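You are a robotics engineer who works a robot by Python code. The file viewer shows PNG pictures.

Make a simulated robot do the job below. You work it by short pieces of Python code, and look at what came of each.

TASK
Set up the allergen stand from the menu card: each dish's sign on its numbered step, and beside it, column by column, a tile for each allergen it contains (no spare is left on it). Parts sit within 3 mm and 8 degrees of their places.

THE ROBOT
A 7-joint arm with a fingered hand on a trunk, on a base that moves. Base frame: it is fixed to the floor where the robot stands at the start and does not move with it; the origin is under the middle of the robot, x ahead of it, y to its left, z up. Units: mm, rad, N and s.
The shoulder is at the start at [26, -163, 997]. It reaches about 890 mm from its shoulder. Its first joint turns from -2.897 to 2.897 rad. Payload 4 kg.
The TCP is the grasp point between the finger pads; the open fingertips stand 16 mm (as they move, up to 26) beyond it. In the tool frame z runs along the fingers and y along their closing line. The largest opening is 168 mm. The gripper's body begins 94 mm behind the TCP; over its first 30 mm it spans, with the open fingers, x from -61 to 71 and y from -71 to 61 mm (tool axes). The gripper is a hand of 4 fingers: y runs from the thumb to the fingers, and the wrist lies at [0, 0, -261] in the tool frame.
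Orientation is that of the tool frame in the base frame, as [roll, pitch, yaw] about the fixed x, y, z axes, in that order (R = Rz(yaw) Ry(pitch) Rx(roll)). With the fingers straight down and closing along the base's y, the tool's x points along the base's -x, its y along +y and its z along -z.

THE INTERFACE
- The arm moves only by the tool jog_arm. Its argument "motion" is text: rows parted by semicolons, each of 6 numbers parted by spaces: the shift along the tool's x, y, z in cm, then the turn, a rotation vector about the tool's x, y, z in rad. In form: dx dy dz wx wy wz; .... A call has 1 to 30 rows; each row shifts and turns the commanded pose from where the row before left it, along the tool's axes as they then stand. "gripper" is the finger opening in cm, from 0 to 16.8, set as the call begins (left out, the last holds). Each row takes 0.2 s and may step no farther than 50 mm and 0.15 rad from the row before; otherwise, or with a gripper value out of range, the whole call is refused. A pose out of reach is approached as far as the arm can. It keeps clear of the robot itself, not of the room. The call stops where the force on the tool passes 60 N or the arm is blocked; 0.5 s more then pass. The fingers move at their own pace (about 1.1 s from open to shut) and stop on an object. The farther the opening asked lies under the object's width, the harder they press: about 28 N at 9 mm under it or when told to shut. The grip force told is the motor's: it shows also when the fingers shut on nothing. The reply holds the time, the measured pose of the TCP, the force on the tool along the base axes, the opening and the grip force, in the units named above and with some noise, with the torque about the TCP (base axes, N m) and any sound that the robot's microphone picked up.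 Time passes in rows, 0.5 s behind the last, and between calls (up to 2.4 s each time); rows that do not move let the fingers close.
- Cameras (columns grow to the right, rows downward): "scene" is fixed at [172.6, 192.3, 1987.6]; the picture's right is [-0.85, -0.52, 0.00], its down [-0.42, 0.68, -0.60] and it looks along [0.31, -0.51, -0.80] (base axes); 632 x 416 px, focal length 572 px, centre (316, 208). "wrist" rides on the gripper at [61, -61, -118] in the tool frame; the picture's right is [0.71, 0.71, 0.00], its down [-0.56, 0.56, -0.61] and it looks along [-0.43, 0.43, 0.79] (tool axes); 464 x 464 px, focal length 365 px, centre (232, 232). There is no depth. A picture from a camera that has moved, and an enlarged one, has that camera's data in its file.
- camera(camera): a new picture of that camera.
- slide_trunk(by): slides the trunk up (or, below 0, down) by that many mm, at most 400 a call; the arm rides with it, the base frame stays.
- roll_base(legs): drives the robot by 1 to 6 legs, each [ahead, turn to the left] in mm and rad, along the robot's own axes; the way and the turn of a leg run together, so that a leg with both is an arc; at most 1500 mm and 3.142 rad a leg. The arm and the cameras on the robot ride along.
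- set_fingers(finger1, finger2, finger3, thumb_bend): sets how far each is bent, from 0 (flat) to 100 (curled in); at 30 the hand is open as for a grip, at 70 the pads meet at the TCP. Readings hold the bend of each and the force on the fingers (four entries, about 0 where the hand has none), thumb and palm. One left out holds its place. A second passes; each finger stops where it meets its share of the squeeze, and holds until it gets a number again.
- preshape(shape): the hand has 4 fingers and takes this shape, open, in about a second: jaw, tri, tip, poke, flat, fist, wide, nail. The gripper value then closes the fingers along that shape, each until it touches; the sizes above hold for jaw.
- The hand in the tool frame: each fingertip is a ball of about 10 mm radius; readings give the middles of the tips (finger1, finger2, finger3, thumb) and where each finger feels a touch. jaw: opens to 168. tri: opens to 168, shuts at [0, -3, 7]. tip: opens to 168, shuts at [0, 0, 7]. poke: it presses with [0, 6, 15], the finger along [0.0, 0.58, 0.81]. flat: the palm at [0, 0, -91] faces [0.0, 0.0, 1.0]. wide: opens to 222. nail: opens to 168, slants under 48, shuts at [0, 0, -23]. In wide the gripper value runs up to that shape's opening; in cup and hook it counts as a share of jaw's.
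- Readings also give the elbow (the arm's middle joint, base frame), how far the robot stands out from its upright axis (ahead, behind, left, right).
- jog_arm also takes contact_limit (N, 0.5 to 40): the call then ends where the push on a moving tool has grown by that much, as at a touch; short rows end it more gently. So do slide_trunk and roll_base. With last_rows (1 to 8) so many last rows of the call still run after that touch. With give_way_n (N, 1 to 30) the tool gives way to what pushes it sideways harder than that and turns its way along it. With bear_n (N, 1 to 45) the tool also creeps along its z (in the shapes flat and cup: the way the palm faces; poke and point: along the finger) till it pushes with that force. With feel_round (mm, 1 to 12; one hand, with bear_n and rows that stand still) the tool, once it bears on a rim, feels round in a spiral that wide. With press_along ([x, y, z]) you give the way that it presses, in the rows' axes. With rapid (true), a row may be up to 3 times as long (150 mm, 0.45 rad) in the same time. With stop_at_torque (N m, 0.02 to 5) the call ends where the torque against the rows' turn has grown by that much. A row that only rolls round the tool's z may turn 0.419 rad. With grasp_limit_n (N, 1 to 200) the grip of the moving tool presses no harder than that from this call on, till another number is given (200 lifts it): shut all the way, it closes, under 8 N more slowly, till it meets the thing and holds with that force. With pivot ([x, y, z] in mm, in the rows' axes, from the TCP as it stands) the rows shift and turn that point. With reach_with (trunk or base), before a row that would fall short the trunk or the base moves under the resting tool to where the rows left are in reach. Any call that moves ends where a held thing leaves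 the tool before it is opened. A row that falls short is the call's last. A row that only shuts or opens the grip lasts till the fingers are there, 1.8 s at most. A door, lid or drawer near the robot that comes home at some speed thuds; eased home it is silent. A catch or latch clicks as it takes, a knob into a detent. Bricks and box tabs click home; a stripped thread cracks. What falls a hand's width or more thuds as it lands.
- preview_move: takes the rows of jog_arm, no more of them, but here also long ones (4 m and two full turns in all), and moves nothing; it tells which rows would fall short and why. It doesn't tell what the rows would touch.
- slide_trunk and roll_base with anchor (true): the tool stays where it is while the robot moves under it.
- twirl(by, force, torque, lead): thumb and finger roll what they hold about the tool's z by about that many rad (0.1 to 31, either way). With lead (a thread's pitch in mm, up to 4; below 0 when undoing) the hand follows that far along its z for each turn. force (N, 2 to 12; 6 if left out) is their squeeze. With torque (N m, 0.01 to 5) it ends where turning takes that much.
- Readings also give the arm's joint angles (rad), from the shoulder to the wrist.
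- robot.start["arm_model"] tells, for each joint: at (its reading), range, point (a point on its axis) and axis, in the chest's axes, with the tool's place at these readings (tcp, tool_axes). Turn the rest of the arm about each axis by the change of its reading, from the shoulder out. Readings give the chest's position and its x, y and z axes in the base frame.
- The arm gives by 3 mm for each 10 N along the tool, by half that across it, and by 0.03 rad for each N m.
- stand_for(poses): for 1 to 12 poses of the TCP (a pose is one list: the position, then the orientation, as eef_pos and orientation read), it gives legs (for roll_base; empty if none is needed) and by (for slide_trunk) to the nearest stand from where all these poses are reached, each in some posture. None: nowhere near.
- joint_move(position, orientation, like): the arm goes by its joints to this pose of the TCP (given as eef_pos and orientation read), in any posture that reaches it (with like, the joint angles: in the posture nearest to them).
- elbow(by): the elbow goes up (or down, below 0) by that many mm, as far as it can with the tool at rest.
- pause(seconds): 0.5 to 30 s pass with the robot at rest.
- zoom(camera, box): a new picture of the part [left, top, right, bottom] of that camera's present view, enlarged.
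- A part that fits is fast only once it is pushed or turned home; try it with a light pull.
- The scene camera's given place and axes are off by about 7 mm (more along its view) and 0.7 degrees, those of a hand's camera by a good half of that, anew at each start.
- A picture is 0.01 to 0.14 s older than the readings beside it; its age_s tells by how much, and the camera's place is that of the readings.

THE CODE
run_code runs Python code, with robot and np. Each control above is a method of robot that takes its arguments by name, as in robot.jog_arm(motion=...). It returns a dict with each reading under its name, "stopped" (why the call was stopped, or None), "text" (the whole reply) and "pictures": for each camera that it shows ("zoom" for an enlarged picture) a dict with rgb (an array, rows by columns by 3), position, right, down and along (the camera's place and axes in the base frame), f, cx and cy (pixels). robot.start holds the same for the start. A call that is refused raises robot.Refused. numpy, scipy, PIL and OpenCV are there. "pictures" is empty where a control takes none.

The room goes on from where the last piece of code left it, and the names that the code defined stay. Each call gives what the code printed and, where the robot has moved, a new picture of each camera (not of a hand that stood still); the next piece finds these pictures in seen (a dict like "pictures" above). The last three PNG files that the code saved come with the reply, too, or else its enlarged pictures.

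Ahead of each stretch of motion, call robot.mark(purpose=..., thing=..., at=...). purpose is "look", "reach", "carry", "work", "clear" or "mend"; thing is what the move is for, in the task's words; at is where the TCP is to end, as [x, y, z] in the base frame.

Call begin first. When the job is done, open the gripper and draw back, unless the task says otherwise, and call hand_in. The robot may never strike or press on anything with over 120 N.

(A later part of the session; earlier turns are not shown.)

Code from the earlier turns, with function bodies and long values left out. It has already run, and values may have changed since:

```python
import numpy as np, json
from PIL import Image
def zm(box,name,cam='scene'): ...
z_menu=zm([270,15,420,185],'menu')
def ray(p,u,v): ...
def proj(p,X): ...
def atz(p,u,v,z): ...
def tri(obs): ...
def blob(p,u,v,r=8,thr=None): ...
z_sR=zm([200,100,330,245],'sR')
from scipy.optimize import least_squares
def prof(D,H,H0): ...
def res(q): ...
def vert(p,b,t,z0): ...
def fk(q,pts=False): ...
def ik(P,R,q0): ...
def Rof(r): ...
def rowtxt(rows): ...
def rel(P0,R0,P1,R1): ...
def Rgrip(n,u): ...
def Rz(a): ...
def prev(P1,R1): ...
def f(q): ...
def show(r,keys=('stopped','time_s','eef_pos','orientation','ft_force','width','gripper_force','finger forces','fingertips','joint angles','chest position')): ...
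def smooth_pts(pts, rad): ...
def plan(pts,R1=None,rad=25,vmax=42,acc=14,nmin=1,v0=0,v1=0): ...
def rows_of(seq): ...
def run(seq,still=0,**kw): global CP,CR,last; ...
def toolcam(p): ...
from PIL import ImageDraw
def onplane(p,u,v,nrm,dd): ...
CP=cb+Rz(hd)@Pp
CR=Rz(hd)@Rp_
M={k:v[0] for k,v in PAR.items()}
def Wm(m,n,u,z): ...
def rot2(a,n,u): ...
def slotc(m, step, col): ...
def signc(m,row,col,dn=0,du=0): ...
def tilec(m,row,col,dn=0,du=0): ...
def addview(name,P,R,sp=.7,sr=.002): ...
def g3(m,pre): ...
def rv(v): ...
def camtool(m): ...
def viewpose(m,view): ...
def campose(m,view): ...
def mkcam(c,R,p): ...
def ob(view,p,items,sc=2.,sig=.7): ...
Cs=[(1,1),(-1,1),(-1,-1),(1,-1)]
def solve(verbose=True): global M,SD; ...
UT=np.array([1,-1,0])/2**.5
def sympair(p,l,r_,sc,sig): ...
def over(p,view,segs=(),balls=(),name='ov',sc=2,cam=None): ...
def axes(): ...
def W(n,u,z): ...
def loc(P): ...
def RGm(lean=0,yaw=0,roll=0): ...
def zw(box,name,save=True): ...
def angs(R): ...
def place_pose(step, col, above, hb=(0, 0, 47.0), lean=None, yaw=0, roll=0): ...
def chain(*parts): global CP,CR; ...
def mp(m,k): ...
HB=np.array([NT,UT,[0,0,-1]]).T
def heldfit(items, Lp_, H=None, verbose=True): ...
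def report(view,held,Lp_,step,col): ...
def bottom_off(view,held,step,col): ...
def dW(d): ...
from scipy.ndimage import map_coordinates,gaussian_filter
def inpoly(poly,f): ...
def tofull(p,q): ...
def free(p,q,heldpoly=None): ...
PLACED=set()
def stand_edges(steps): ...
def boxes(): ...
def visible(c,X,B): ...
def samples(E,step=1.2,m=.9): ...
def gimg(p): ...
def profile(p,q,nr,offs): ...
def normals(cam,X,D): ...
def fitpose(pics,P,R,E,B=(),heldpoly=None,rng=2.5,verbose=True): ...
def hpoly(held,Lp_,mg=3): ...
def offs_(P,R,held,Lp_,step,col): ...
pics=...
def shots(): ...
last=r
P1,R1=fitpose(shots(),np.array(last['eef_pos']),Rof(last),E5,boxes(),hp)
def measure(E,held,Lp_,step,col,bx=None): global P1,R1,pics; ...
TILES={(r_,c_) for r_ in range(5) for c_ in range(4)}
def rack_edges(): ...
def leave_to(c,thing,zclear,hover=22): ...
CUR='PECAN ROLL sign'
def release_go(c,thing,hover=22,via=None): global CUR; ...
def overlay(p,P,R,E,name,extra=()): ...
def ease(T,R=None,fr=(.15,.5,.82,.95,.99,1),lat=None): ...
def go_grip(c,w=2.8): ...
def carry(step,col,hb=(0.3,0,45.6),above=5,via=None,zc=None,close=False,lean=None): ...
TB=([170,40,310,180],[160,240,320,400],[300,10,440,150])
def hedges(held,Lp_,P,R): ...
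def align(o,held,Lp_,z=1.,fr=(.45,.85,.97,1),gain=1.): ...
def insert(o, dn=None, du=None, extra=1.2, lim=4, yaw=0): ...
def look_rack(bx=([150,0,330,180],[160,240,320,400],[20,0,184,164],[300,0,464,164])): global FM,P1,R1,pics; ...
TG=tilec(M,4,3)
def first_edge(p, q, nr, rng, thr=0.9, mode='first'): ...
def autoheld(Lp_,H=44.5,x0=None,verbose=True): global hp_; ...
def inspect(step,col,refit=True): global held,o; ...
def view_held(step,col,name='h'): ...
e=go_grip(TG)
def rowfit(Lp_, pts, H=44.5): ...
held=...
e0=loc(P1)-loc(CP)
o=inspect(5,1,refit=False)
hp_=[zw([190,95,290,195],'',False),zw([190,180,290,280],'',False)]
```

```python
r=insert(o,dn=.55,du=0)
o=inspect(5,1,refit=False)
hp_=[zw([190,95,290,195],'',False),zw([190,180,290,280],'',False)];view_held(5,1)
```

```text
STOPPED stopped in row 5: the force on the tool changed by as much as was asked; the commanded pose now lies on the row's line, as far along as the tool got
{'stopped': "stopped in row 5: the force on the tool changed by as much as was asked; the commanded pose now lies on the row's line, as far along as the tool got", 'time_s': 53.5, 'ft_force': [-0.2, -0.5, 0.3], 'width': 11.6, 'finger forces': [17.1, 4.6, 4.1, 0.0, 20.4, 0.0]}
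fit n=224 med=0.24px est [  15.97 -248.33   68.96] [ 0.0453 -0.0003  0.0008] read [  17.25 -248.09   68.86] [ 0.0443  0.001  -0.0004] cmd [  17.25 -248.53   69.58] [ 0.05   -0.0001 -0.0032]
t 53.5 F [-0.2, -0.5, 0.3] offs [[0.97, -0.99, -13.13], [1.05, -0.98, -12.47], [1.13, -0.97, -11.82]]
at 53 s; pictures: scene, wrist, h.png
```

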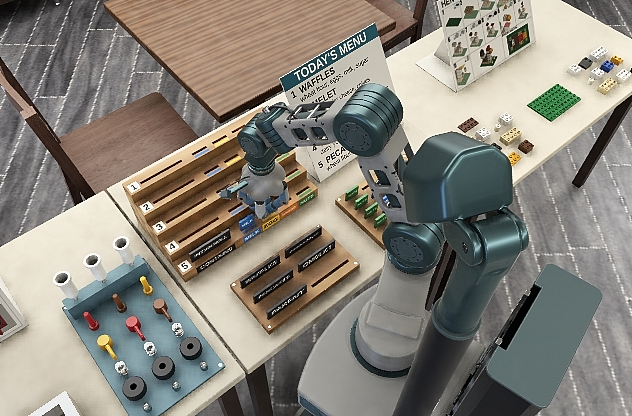

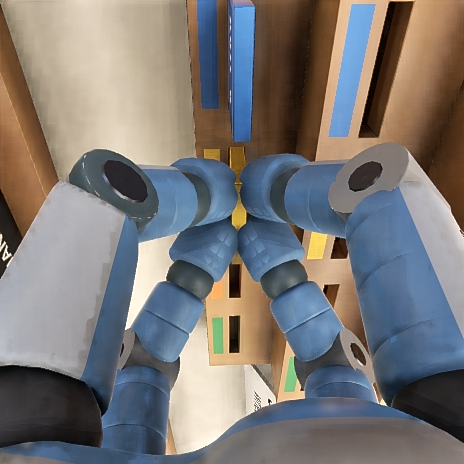

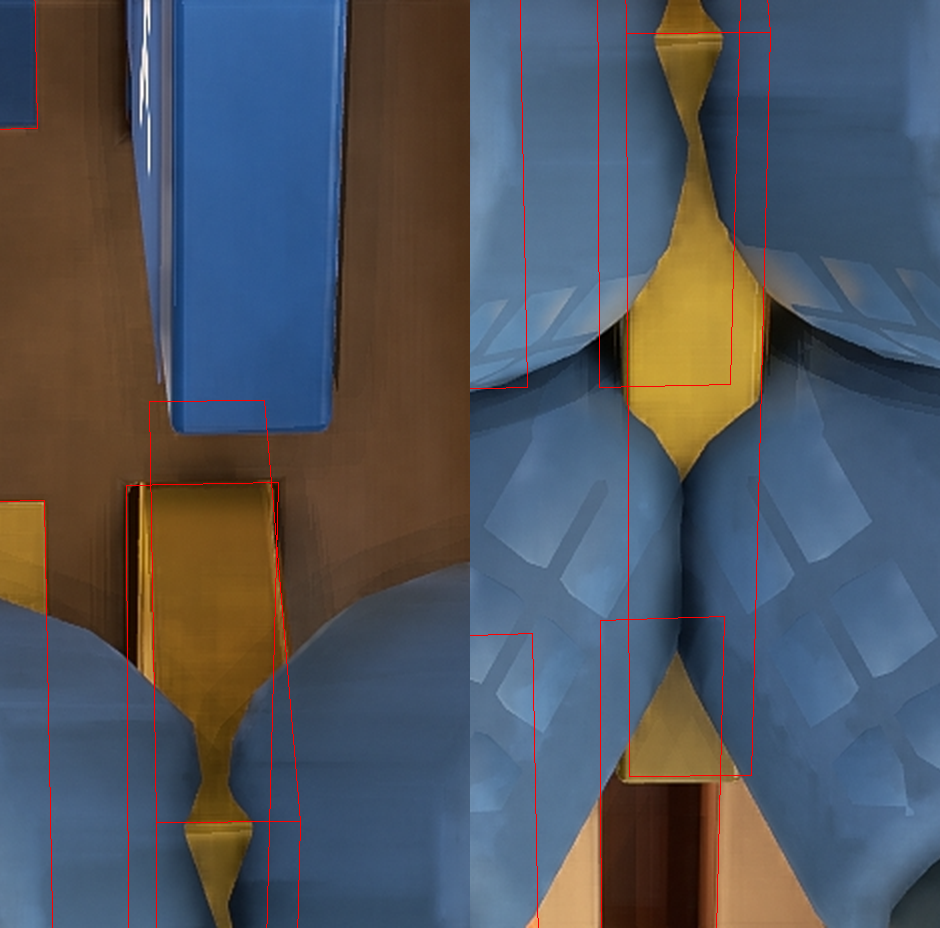

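```python
def sync():
    global CP
    CP=np.r_[CP[:2],max(CP[2],P1[2]+1.4)]
sync();PLACED.add((5,1));EOFF=np.array([-.7,0,-2.2]);NOFF=.3
TG=tilec(M,4,2)
r=release_go(TG,'WHEAT tile');show(r,('time_s','ft_force','width','joint angles','chest position'))
look_rack();print('target',TG)
e=go_grip(TG)
overlay(pics[0],P1,R1,rack_edges()[0],'a')
z=zm([215,180,305,255],'sc')
```

```text
{'time_s': 57.3, 'ft_force': [-0.1, 0.0, -0.1], 'width': 22.2, 'joint angles': [1.674, -0.946, 0.422, 1.836, -0.002, 0.881, 0.293], 'chest position': [219.6, -289.5, 1065.8]}
fit n=122 med=0.53px est [ -69.32 -577.33   73.4 ] [-0.0006 -0.0002  0.0015] read [ -70.07 -576.11   73.06] [0.001  0.0018 0.0021] cmd [ -67.77 -577.18   76.28] [-0.  0. -0.]
target [ -68.46836909 -577.18106113   52.67896518]
fit n=95 med=0.95px est [ -67.78 -577.07   54.01] [-0.0004 -0.0025  0.0009] read [ -68.54 -577.18   56.46] [ 0.0011 -0.0011  0.0021] cmd [ -67.22 -577.03   54.96] [-0.  0. -0.]
err [0.99 0.11 1.93] est-cmd before [-1.55 -0.15 -2.88] after [-0.56 -0.04 -0.95] F [0.3, -0.8, -0.3] [0.1, 0.0, 0.0, 0.1, 0.0, 0.0]
sc (416, 632, 3) {'position': array([ 172.6,  192.3, 1987.6]), 'right': array([-0.8541, -0.5202,  0.    ]), 'down': array([-0.4167,  0.6842, -0.5985]), 'along': array([ 0.3113, -0.5112, -0.8011]), 'f': 3169.8, 'cx': 626.6, 'cy': 155.3, 'age_s': 0.096}
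at 59 s; pictures: scene, wrist, a.png, sc.png
```

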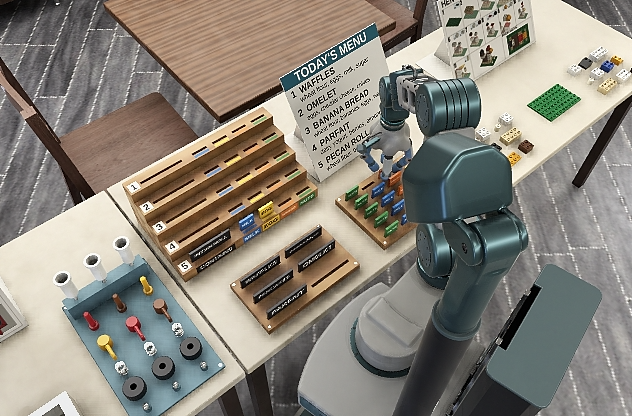

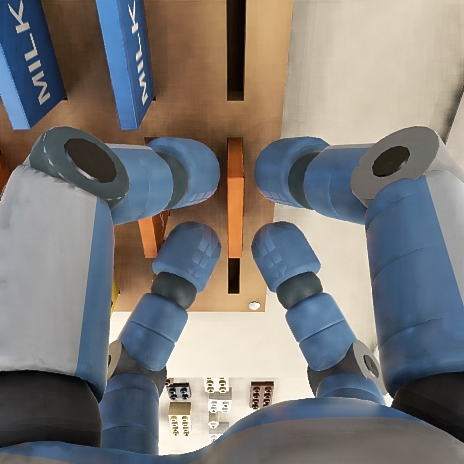

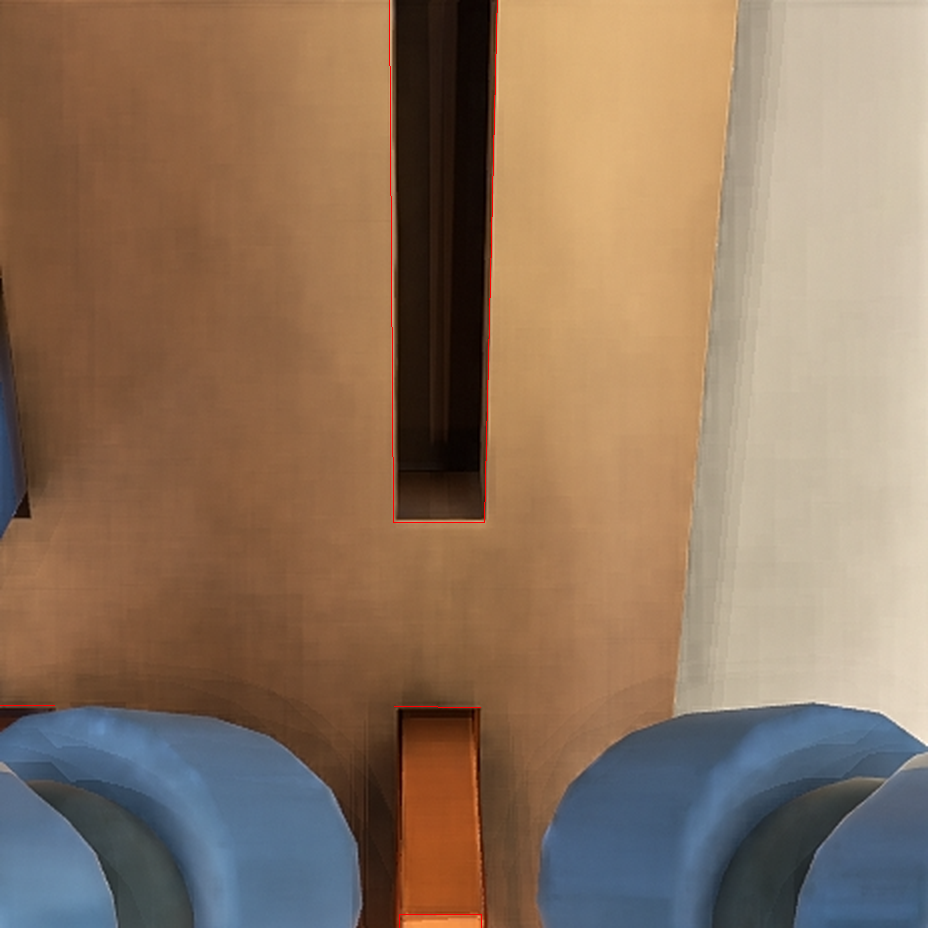

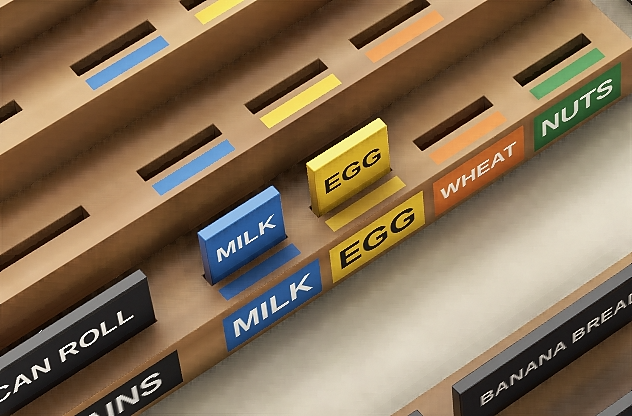

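```python
_mp1=mp
def mp(m,k):
    if k[0]=='tslot': return Wm(m,*(tilec(m,k[1],k[2],k[3]*3.55,k[4]*20.6)-[0,0,m['ht']]))
    return _mp1(m,k)
look_rack();print(np.round(loc(P1)-TG,2))
overlay(pics[0],P1,R1,rack_edges()[0],'a');overlay(pics[2],P1,R1,rack_edges()[0],'b')
```

```text
fit n=86 med=0.69px est [ -67.79 -577.09   53.7 ] [-0.0017 -0.0005  0.0019] read [ -68.54 -577.18   56.46] [ 0.0011 -0.0011  0.0021] cmd [ -67.22 -577.03   54.96] [-0.  0. -0.]
[0.68 0.09 1.02]
at 59 s; pictures: a.png, b.png
```

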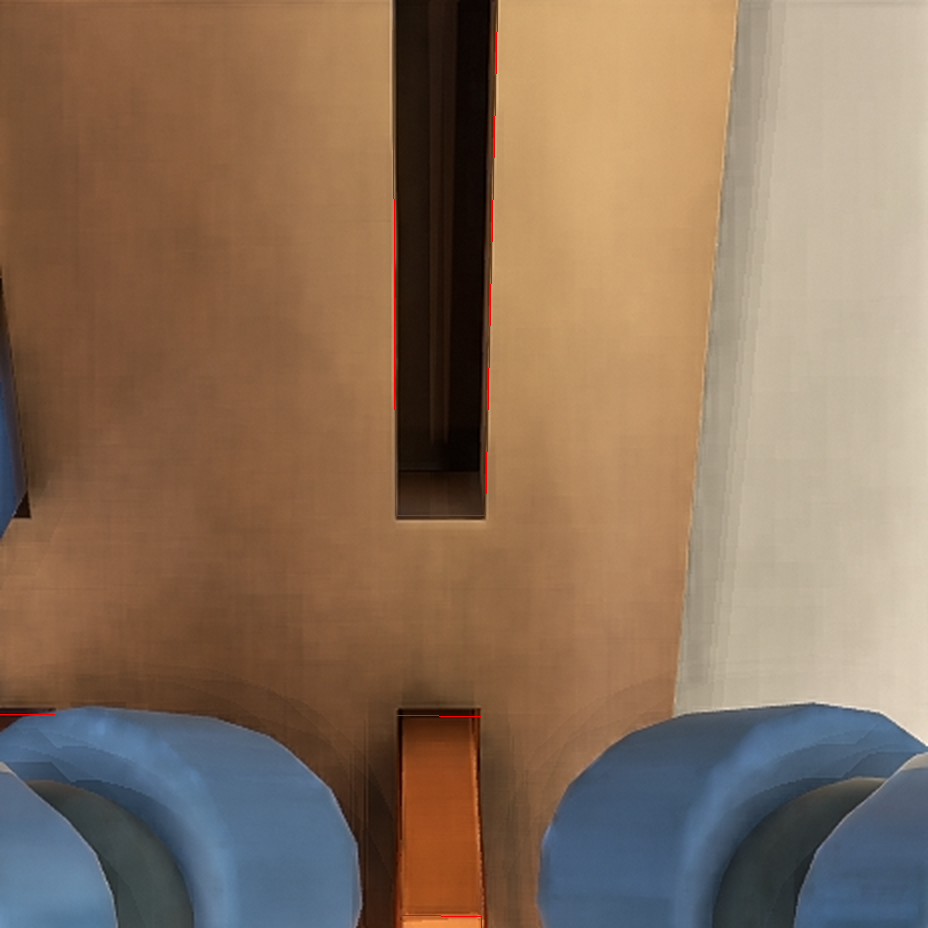

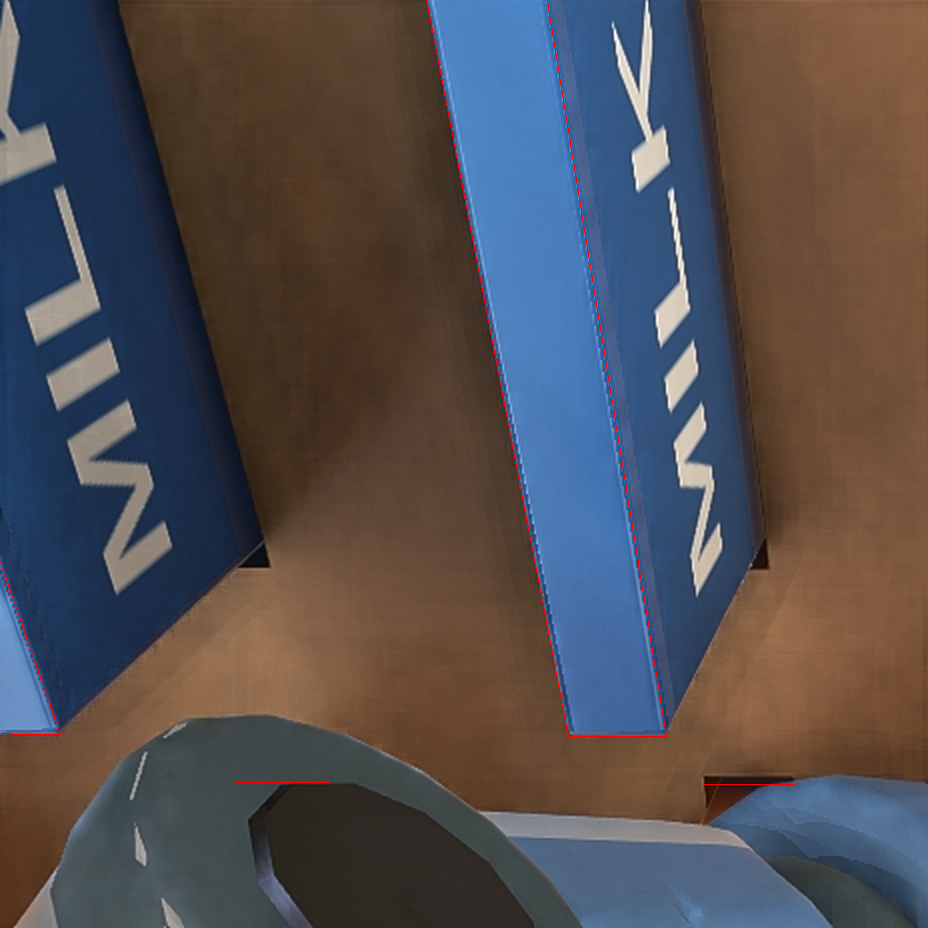

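```python
def mp(m,k):
    if k[0]=='tslot': return Wm(m,*(tilec(m,k[1],k[2],k[3]*3.5,k[4]*21.0)-[0,0,m['ht']]))
    return _mp1(m,k)
r=run(ease(CP+dW([-.4,0,-1.6]),fr=(.9,1)));look_rack();print(np.round(loc(P1)-TG,2))
r=run([],still=1,gripper=0,grasp_limit_n=8);print({k:r.get(k) for k in('time_s','width','finger forces','fingertips','touch','ft_force')})
a=zw([160,110,320,270],'a')
```

```text
fit n=96 med=0.49px est [ -68.31 -576.8    53.36] [ 0.0015 -0.0021  0.0009] read [ -70.15 -577.09   54.16] [ 0.0032 -0.0032  0.0001] cmd [ -67.62 -577.03   53.36] [-0.  0. -0.]
[0.16 0.38 0.68]
{'time_s': 60.7, 'width': 13.6, 'finger forces': [6.3, 5.7, 5.7, 0.0, 6.3, 0.0], 'fingertips': [[14.1, 0.4, 6.0], [-0.1, 13.6, 5.3], [-14.7, -0.3, 5.4], [-0.6, -14.4, 5.3]], 'touch': [[9.2, -5.3, 6.6], [-5.0, 8.2, 5.8], [-9.6, 4.4, 6.0], [5.1, -9.8, 6.4]], 'ft_force': [1.2, -0.5, 0.3]}
at 61 s; pictures: scene, wrist, a.png
```

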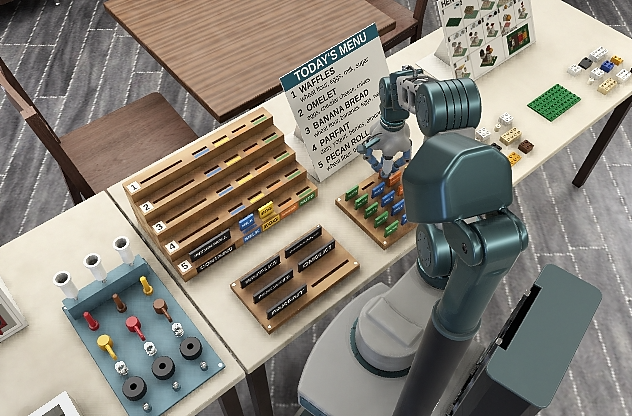

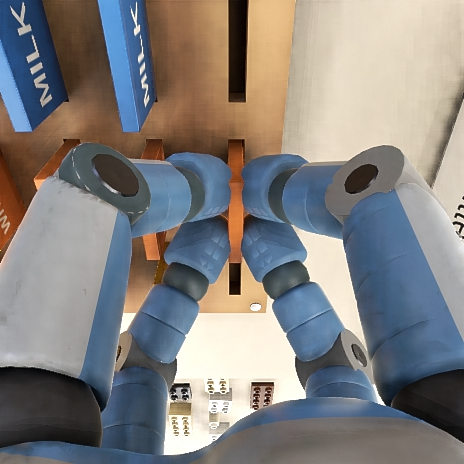

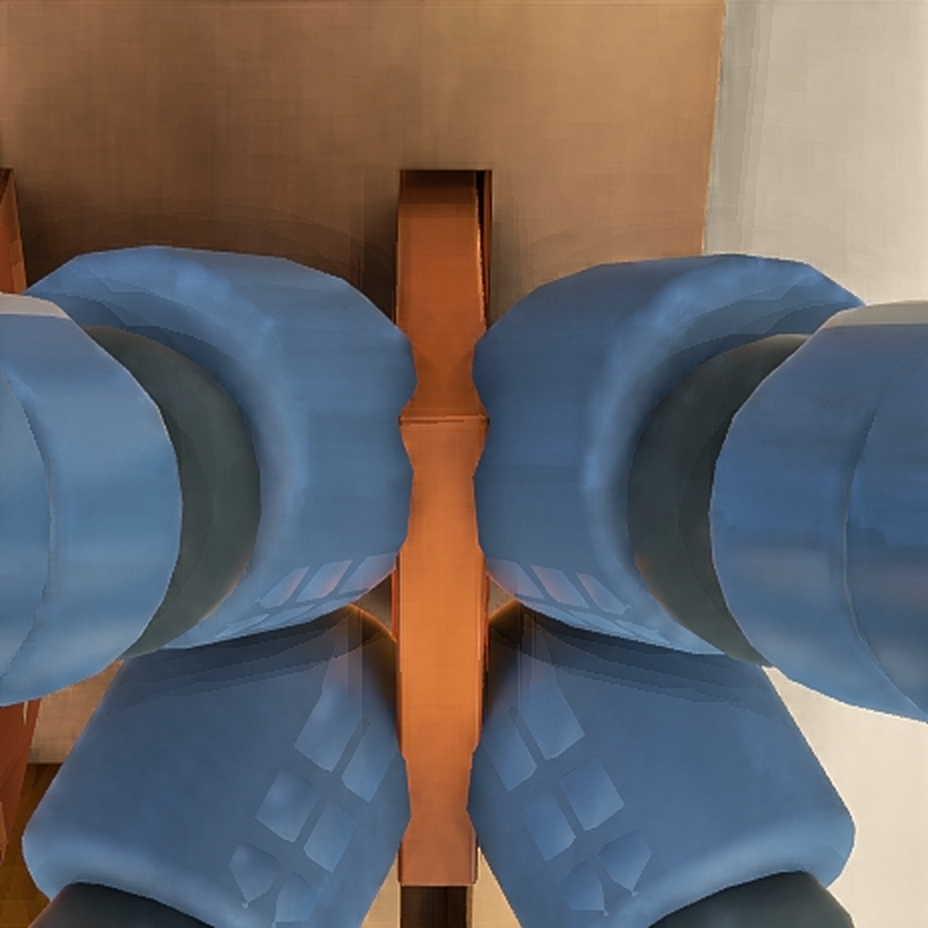

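```python
def scan(p,a,b,half,mode='first',thr=.9):
    # edge on the line a->b (full-picture px), averaged over +-half px across; returns 2x px of p
    k=p['f']/365.3;A=(np.array(a,float)-232)*k+[p['cx'],p['cy']];B=(np.array(b,float)-232)*k+[p['cx'],p['cy']]
    l=np.linalg.norm(B-A);d=(B-A)/l;t=np.array([-d[1],d[0]]);q=A+np.linspace(-half,half,7)[:,None]*k*t
    o=first_edge(p,q,np.tile(d,(7,1)),(0,l),thr,mode)
    return None if o is None else (A+o*d)*2
def f2(p,q): return tofull(p,np.array(q)/2)
def autoheld(Lp_,H=44.5):
    global hp_,HPTS
    h=Lp_/2
    if Lp_==40: hp_=[zw([190,95,290,195],'',False),zw([190,180,290,280],'',False)];rb,rt,rr=(147,116),(171,190),(254,274)
    else: hp_=[zw([190,10,290,110],'',False),zw([190,250,290,350],'',False)];rb,rt,rr=(58,28),(66,84),(296,322)
    p0,p1=hp_;xc=237.5
    # side edges of the end face give its middle
    y=rb[0];l=scan(p0,(xc,y),(xc-14,y),1.5);r_=scan(p0,(xc,y),(xc+14,y),1.5);xc=f2(p0,(l+r_)/2)[0]
    b=scan(p0,(xc,rb[0]),(xc,rb[1]),2.5);yb=f2(p0,b)[1]
    l=scan(p0,(xc,yb+3),(xc-14,yb+3),1);r_=scan(p0,(xc,yb+3),(xc+14,yb+3),1)
    pts=[(0,(0,h,-H),((l[0]+r_[0])/2,b[1]),'xy')]
    tr=scan(p1,(237.5,rr[0]),(237.5,rr[1]),1.2);pts.append((1,(0,-h,0),tr,'y'))
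    tl=scan(p0,(238.5,rt[0]),(238.5,rt[1]),1.5,'max');pts.append((0,(0,h,0),tl,'y'))
    if Lp_==40:
        ys=[(1,216,238.2,None)]
    else: ys=[(0,f2(p0,tl)[1]+12,240,None),(1,f2(p1,tr)[1]-6,237.5,None)]
    cam=mkcam(*camtool(M),dict(f=365.3,cx=232,cy=232))
    for i,y,x_,_ in ys:
        l2=scan(hp_[i],(x_,y),(x_-14,y),1.5);r2=scan(hp_[i],(x_,y),(x_+14,y),1.5)
        uu=onplane(cam,x_,y,[0,0,1],.5)@UT
        if l2 is not None and r2 is not None: pts.append((i,(0,uu,0),(l2+r2)/2,'x'))
    HPTS=pts
    print('widths',round((r_[0]-l[0]),1),round(r2[0]-l2[0],1),'rows',[round(f2(hp_[i],q)[1],1) for i,X,q,w in pts[:3]])
    return rowfit(Lp_,pts,H)
def view_held(step,col,name='h',new=False):
    global hp_
    Lp_=110 if col<0 else 40;ims=[];ct,Rc=camtool(M)
    if new: hp_=[zw(b,'',False) for b in (([190,95,290,195],[190,180,290,280]) if col>=0 else ([190,10,290,110],[190,250,290,350]))]
    for p in hp_[:2]:
        cam=mkcam(P1+R1@ct,R1@Rc,p);im=Image.fromarray(p['rgb']).resize((928,928),Image.LANCZOS);d=ImageDraw.Draw(im)
        for s in hedges(held,Lp_,P1,R1): d.line([tuple(v) for v in proj(cam,np.array(s))*2],fill='red')
        c=[mp(M,('slot',step,col)+k) for k in Cs]
        d.line([tuple(v) for v in proj(cam,np.array(c+c[:1]))*2],fill='cyan')
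        ims.append(im.crop((290,0,610,928)))
    im=Image.new('RGB',(640,928));im.paste(ims[0],(0,0));im.paste(ims[1],(320,0));im.save(name+'.png')
TILES.discard((4,2));EPL=np.array([-1.6,.9,-1.4])
r=carry(5,2,hb=(-.2,-1.8,45))
inspect(5,2);view_held(5,2)
```

```text
15 {'time_s': 63.9, 'width': 13.9, 'finger forces': [7.0, 6.0, 6.2, 0.0, 6.8, 0.0], 'ft_force': [0.1, 0.0, 0.0], 'joint angles': [1.332, -1.29, 0.337, 1.918, 0.012, 0.838, 0.974]}
widths 122.5 133.0 rows [np.float64(135.0), np.float64(263.1), np.float64(182.2)]
held [-0.367, -1.726, -0.141, -0.018, 0.001, 0.0] res [0.0, -0.0, 0.0, -0.0, 0.0]
fit n=108 med=0.26px est [  15.72 -308.49   86.39] [ 0.0493  0.0009 -0.0027] read [  14.91 -308.34   85.96] [ 0.0492  0.0017 -0.0015] cmd [  17.22 -309.48   86.38] [0.05 0.   0.  ]
t 63.9 F [0.1, 0.0, 0.0] offs [[-0.11, -0.6, 6.43], [-0.18, -0.59, 6.77], [-0.24, -0.59, 7.11]]
at 64 s; pictures: scene, wrist, h.png
```

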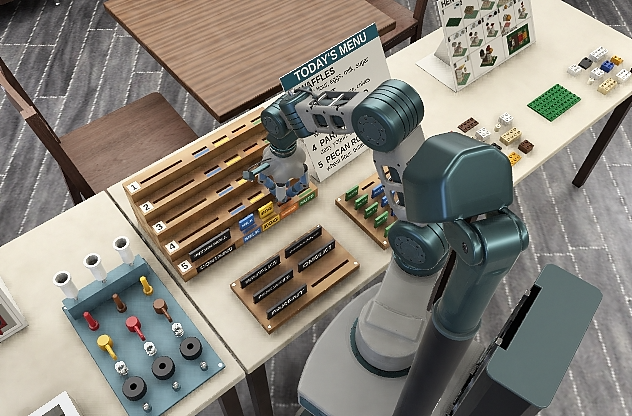

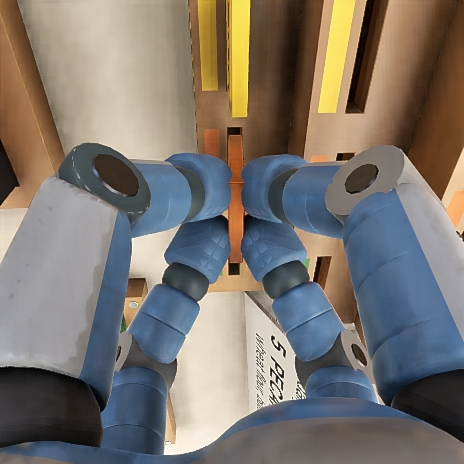

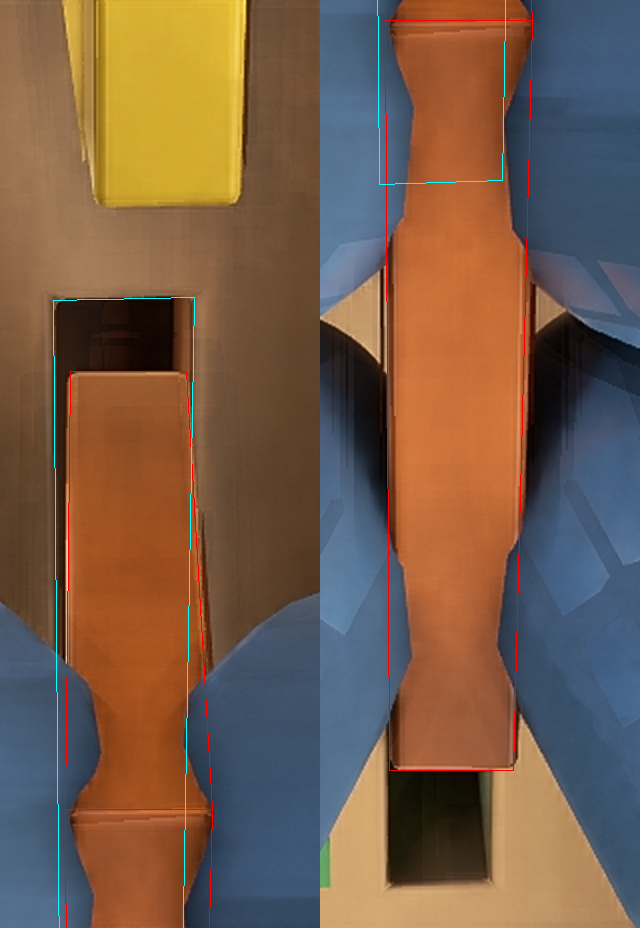

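```python
def insert(o,dn=None,du=None,extra=.8,lim=4,yaw=0):
    h=o[1,2];dn=-o[1,0] if dn is None else dn;du=-o[1,1] if du is None else du
    zs=([h*.45] if h>4 else [])+[max(h-1.5,h*.5),h+1.5,h+5.5,h+9.5,h+12+extra]
    R=Rz(yaw)@CR
    seq=[(CP+dW([dn+.02*max(0,z-h),du,-z]),R) for z in zs]
    r=run(seq,contact_limit=lim);print({k:r.get(k) for k in('time_s','ft_force','width','finger forces')});return r
e0=loc(P1)-loc(CP)
r=insert(o,dn=0,du=.55,yaw=-.005)
o=inspect(5,2,refit=False);view_held(5,2,new=True);print(e0,loc(P1)-loc(CP))
```

```text
{'time_s': 65.5, 'ft_force': [-0.6, -1.4, 3.0], 'width': 13.8, 'finger forces': [7.4, 6.3, 6.1, 0.0, 7.4, 0.1]}
fit n=127 med=0.25px est [  15.64 -308.47   67.32] [ 0.0508 -0.0003 -0.0029] read [  16.43 -308.78   67.96] [ 0.0513  0.0009 -0.0035] cmd [  17.48 -308.93   66.81] [ 0.05   -0.0001 -0.005 ]
t 65.5 F [-0.6, -1.4, 3.0] offs [[-0.12, -0.63, -12.66], [-0.19, -0.62, -12.3], [-0.26, -0.62, -11.94]]
[-1.5   0.99  0.01] [-1.84  0.46  0.51]
at 66 s; pictures: scene, wrist, h.png
```

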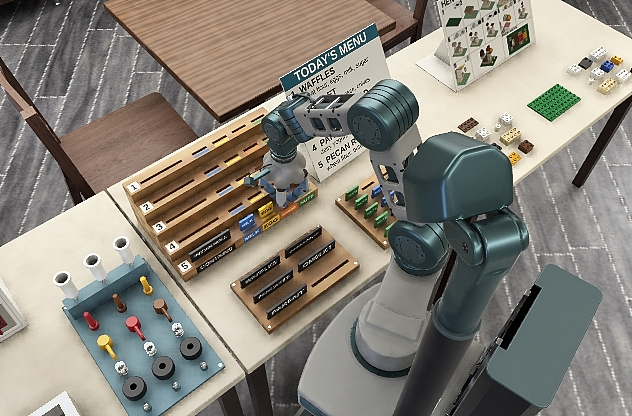

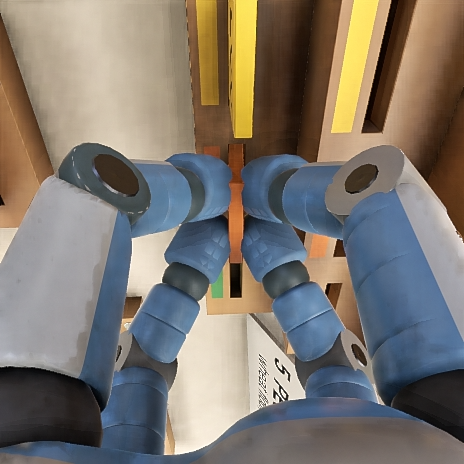

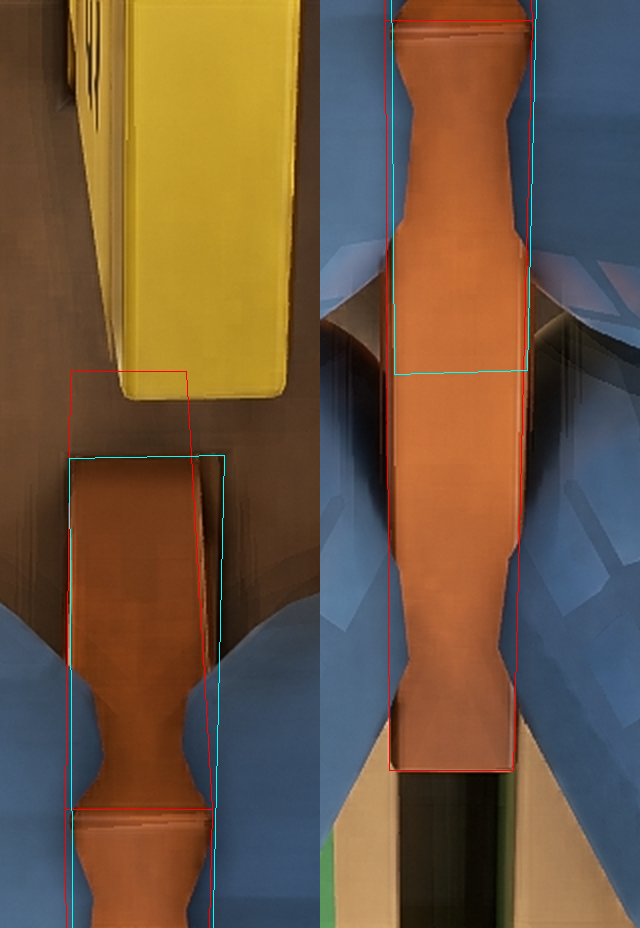

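```python
sc_m=mkcam(*campose(M,'scene'),z_menu);sc_r=mkcam(*campose(M,'scene'),z_sR)
def cardpts(q):
    n0,u0,yaw,w,hh,tilt=q;a=np.array([np.sin(yaw),-np.cos(yaw),0]);b=np.array([np.cos(yaw)*np.sin(tilt),np.sin(yaw)*np.sin(tilt),np.cos(tilt)])
    c=np.array([n0,u0,1.]);return np.array([c,c+a*w,c+b*hh,c+a*w+b*hh])
def f(q):
    P=np.array([W(*p) for p in cardpts(q)])
    return np.r_[proj(sc_r,P[0])[0]-[947/2,471/2],proj(sc_m,P[1])[0]-[459,265],proj(sc_m,P[2])[0]-[155,153],proj(sc_m,P[3])[0]-[390,19]]
s=least_squares(f,[33,-444,.05,330,300,.4]);CARD=cardpts(s.x);print(np.round(s.x,2),np.round(s.fun,1));print(np.round(CARD,1))
p=zw([170,260,330,420],'',False)
C=[W(*q) for q in CARD];overlay(p,P1,R1,[(C[0],C[0]+(C[2]-C[0])*.35),(C[0],C[1])],'a')
z=zm([235,70,385,240],'sc')
# the wrist's joints at the NUTS poses
for st in (5,4,3):
    Pn,Rn=place_pose(st,3,-12,(0,-1,45))
    Q=Rz(.0907);q,e=ik(Q@(Pn-np.array(last['chest position'])),Q@Rn,np.array(last['joint angles']))
    J=fk(q,True)[2];print(st,np.round(q,2),[np.round(loc(np.array(last['chest position'])+Q.T@j)) for j in J[3:]])
```

```text
[ 3.2920e+01 -4.3923e+02  4.0000e-02  3.3038e+02  3.0221e+02  5.2000e-01] [-0.5 -0.2  0.6  0.3  0.6  0.3 -0.6 -0.4]
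[[  32.9 -439.2    1. ]
 [  46.5 -769.3    1. ]
 [ 183.3 -433.1  263.1]
 [ 196.8 -763.2  263.1]]
sc (416, 632, 3) {'position': array([ 172.6,  192.3, 1987.6]), 'right': array([-0.8541, -0.5202,  0.    ]), 'down': array([-0.4167,  0.6842, -0.5985]), 'along': array([ 0.3113, -0.5112, -0.8011]), 'f': 1398.4, 'cx': 330.7, 'cy': 337.7, 'age_s': 0.078}
5 [ 1.41 -1.22  0.39  1.92  0.    0.78  0.83] [array([-234., -378.,  495.]), array([ -53., -370.,  379.]), array([   2., -367.,  328.]), array([   6., -367.,  259.])]
4 [ 1.32 -1.11  0.44  1.72  0.    0.93  0.81] [array([-210., -374.,  488.]), array([ -15., -369.,  400.]), array([  47., -367.,  358.]), array([  51., -367.,  289.])]
3 [ 1.22 -0.99  0.5   1.51  0.    1.08  0.79] [array([-182., -368.,  479.]), array([  25., -368.,  421.]), array([  92., -367.,  388.]), array([  96., -367.,  319.])]
at 66 s; pictures: a.png, sc.png
```

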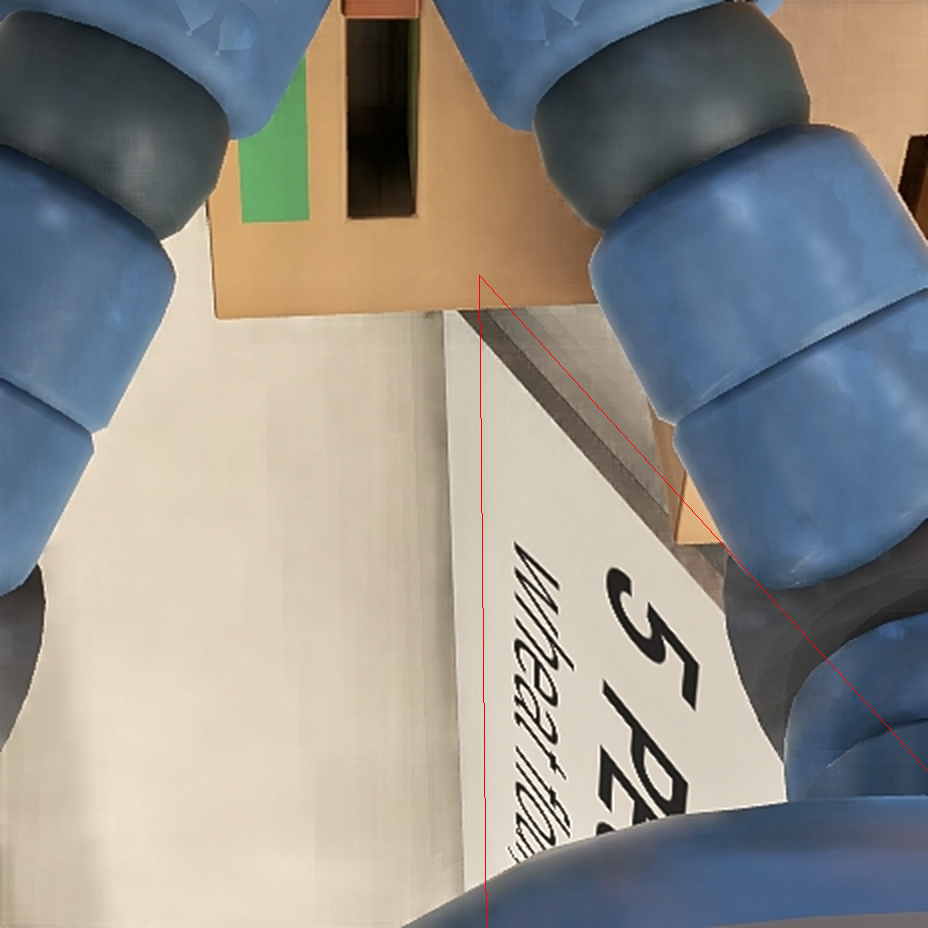

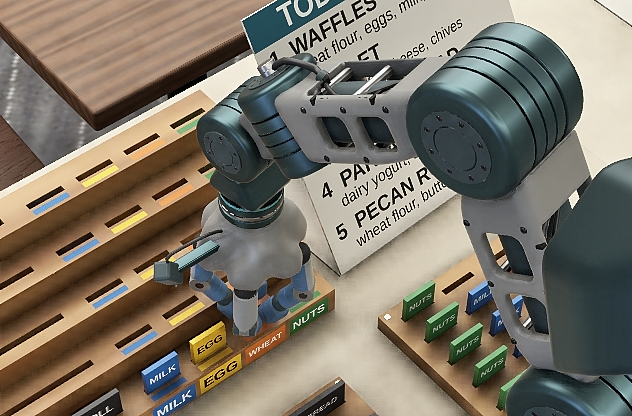

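```python
GZ=-1.0;UOFF=-1.0;NOFF=0.1;EOFF=np.array([-1.2,0.2,-2.4])
def release_go(c,thing,hover=23,via=None,uo=None):
    global CUR
    Pg=W(c[0]-NOFF,c[1]+(UOFF if uo is None else uo),c[2]+GZ)-dW(EOFF);Ph=Pg+[0,0,hover]
    l=loc(CP);top=W(l[0]-4,l[1],l[2]+36)
    pts=[top]+(via or [])+[np.r_[Ph[:2],Ph[2]+22],Ph]
    seq=[(CP,CR)]+chain(([CP-CR[:,2]*14],None,dict(acc=7,v1=10)),(pts,RGm(),dict(v0=12,rad=[20]+[60]*len(via or [])+[35])))
    t=robot.preview_move(motion=rowtxt(rows_of(seq)))['text'].split('\n')[0]
    assert t.startswith('every'),t
    robot.mark(purpose='reach',thing=thing,at=[float(v) for v in Pg]);CUR=thing
    r=run(seq,gripper=2.1);show(r,('time_s','ft_force','chest position'));return r
def go_grip(c,w=2.8,uo=None):
    want=W(c[0]-NOFF,c[1]+(UOFF if uo is None else uo),c[2]+GZ);e0=loc(P1)-loc(CP)
    d=loc(want)-loc(P1)
    d[0]=np.sign(d[0])*max(abs(d[0])-.6,0)*.8;d[1]=np.sign(d[1])*max(abs(d[1])-.4,0);d[2]-=.4
    r=run(ease(CP+dW(d),fr=(.15,.5,.85,1),lat=(.4,.8,1,1)),gripper=w)
    look_rack();print('err',np.round(loc(P1)-loc(want),2),'est-cmd before',np.round(e0,2),'after',np.round(loc(P1)-loc(CP),2),'F',r['ft_force'],r['finger forces'])
    return loc(P1)-loc(want)
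def carry(step,col,hb=(0,0,44.3),above=4,via=None,zc=None,close=True,lean=None):
    Ph,Rh=place_pose(step,col,above,hb,lean);Ph=Ph-dW(EPL)
    robot.mark(purpose='carry',thing=CUR,at=[float(v) for v in place_pose(step,col,-12,hb,lean)[0]])
    z1=M['ZT']+(zc or 116);z2=max(z1,Ph[2]+26)
    pts=[np.r_[CP[:2],z1]]+(via or [])+[np.r_[Ph[:2],z2],Ph+[0,0,1.5]]
    seq=chain(([CP+[0,0,16]],None,dict(acc=7,v1=10)),(pts,Rh,dict(v0=12,rad=[14]+[70]*len(via or [])+[24])))+[(Ph,Rh)]
    if close: seq=[(CP,CR)]+seq
    t=robot.preview_move(motion=rowtxt(rows_of(seq)))['text'].split('\n')[0]
    assert t.startswith('every'),t
    r=run(seq,**(dict(gripper=0,grasp_limit_n=8) if close else {}));print(len(seq),{k:r.get(k) for k in('time_s','width','finger forces','ft_force','chest position')});return r
PLACED.add((5,2))
TG=tilec(M,4,0)
release_go(TG,'NUTS tile');look_rack();e=go_grip(TG)
assert abs(e[0])<1.3 and abs(e[1])<2.2 and -2<e[2]<1.8
TILES.discard((4,0));EPL=np.array([-1.6,.8,-.8])
r=carry(5,3,hb=(0,-e[1]-.8,44.3+e[2]),via=[W(-30,-385,118)])
inspect(5,3);view_held(5,3)
```

```text
{'time_s': 68.4, 'ft_force': [0.1, -0.4, -0.6], 'chest position': [218.9, -290.0, 1066.2]}
fit n=129 med=0.32px est [ -68.45 -462.04   74.13] [-0.0025 -0.0034  0.0037] read [ -69.5  -460.59   74.06] [-0.0033  0.0018  0.0041] cmd [ -67.35 -462.34   77.08] [ 0. -0. -0.]
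fit n=119 med=0.27px est [ -68.73 -461.93   53.02] [-0.0018 -0.0021  0.0026] read [ -70.63 -462.56   53.56] [-0.0025 -0.0003  0.0041] cmd [ -67.35 -462.34   54.23] [ 0. -0. -0.]
err [-0.18  0.21  1.34] est-cmd before [-1.1   0.3  -2.95] after [-1.38  0.41 -1.21] F [0.2, 1.3, 0.8] [0.0, 0.0, 0.0, 0.0, 0.0, 0.0]
11 {'time_s': 73.2, 'width': 13.3, 'finger forces': [6.6, 6.6, 6.5, 0.1, 6.8, 0.0], 'ft_force': [0.0, 0.3, -1.1], 'chest position': [219.4, -289.9, 1067.0]}
widths 130.5 128.5 rows [np.float64(130.3), np.float64(259.5), np.float64(178.7)]
held [0.758, -0.145, -0.311, 0.0, 0.006, 0.0] res [0.0, 0.0, -0.0, 0.0, -0.0]
fit n=95 med=0.25px est [  15.07 -368.84   85.52] [ 0.0461 -0.0005  0.0018] read [  15.14 -369.63   85.56] [ 0.0457 -0.0004  0.0016] cmd [  16.99 -368.18   85.41] [0.05 0.   0.  ]
t 73.2 F [0.0, 0.3, -1.1] offs [[-0.09, -0.62, 5.75], [-0.05, -0.62, 5.76], [-0.0, -0.62, 5.77]]
at 73 s; pictures: scene, wrist, h.png
```

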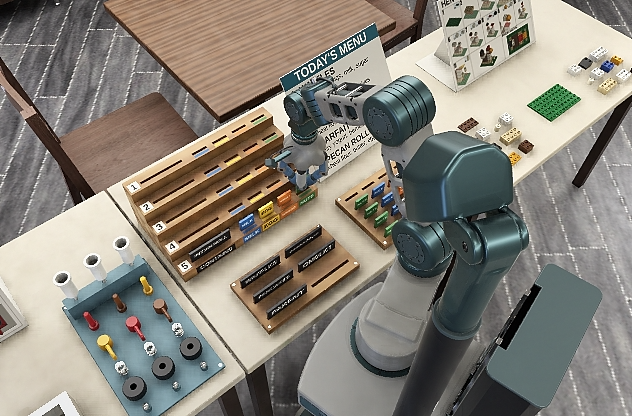

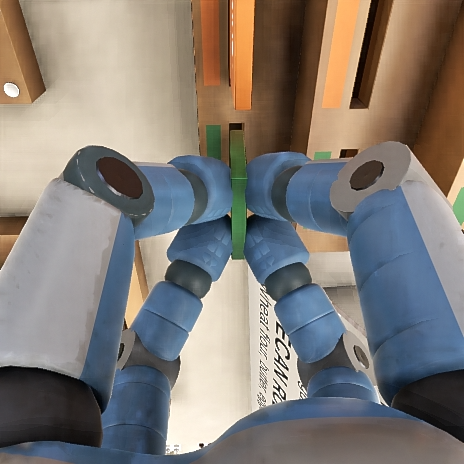

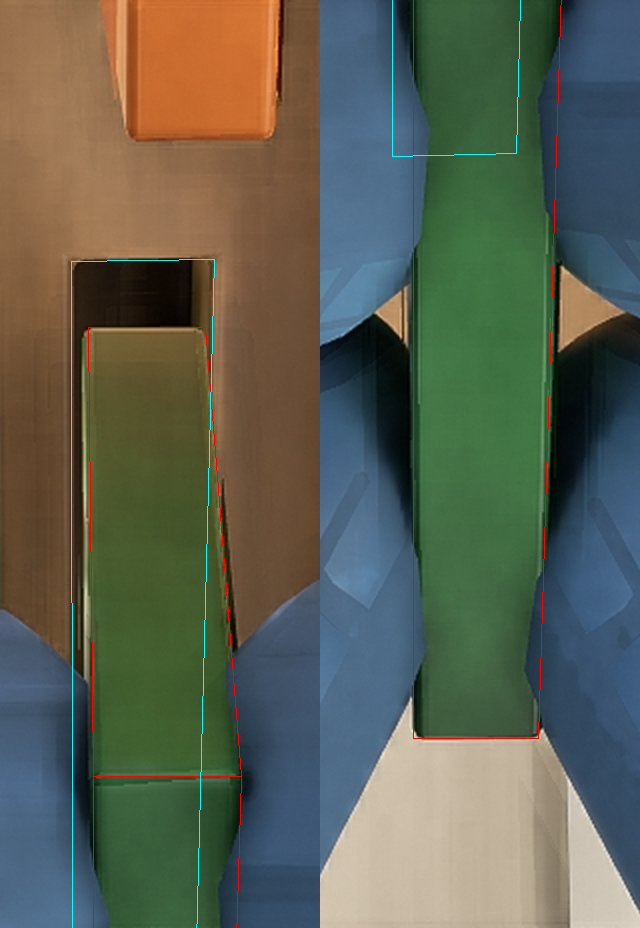

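```python
def seat(step,col,dn=None,du=None,yaw=0):
    global o
    e0=loc(P1)-loc(CP);r=insert(o,dn,du,yaw=yaw);o=inspect(step,col,refit=False);print('est-cmd',np.round(e0,2),np.round(loc(P1)-loc(CP),2))
    view_held(step,col,'seat',new=True)
    if r['stopped']: sync()
    ok=o[1,2]<-11.2
    if ok: PLACED.add((step,col))
    return ok
assert seat(5,3,dn=0,du=.55)
TG=signc(M,0,0);EOFF=np.array([-1.8,0,-2.4]);NOFF=.3
release_go(TG,'PARFAIT sign',uo=0);look_rack()
overlay(pics[0],P1,R1,rack_edges()[0],'a')
z=zm([185,165,335,290],'sc')
```

```text
STOPPED stopped in row 6: the force on the tool changed by as much as was asked; the commanded pose now lies on the row's line, as far along as the tool got
{'time_s': 75.1, 'ft_force': [-1.3, -3.1, 1.9], 'width': 13.4, 'finger forces': [7.5, 6.9, 6.9, 0.0, 7.5, 0.1]}
fit n=86 med=0.27px est [  15.72 -368.07   67.  ] [ 0.0472 -0.0022  0.0004] read [  16.46 -368.54   66.96] [ 0.0464 -0.0026 -0.0014] cmd [  17.25 -367.63   66.85] [0.05 0.   0.  ]
t 75.1 F [-1.3, -3.1, 1.9] offs [[0.65, 0.08, -12.8], [0.66, 0.08, -12.76], [0.67, 0.08, -12.71]]
est-cmd [-1.92 -0.66  0.11] [-1.53 -0.44  0.15]
{'time_s': 78.8, 'ft_force': [1.1, -0.7, -0.1], 'chest position': [219.5, -289.9, 1067.3]}
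fit n=76 med=0.45px est [-207.04 -143.1    78.69] [-0.0051 -0.0056 -0.0017] read [-206.77 -143.6    79.86] [-0.0061 -0.001  -0.0019] cmd [-204.13 -143.65   76.92] [0. 0. 0.]
sc (416, 632, 3) {'position': array([ 172.6,  192.3, 1987.6]), 'right': array([-0.8541, -0.5202,  0.    ]), 'down': array([-0.4167,  0.6842, -0.5985]), 'along': array([ 0.3113, -0.5112, -0.8011]), 'f': 1901.9, 'cx': 502.4, 'cy': 143.1, 'age_s': 0.071}
at 79 s; pictures: scene, wrist, seat.png, a.png, sc.png
```

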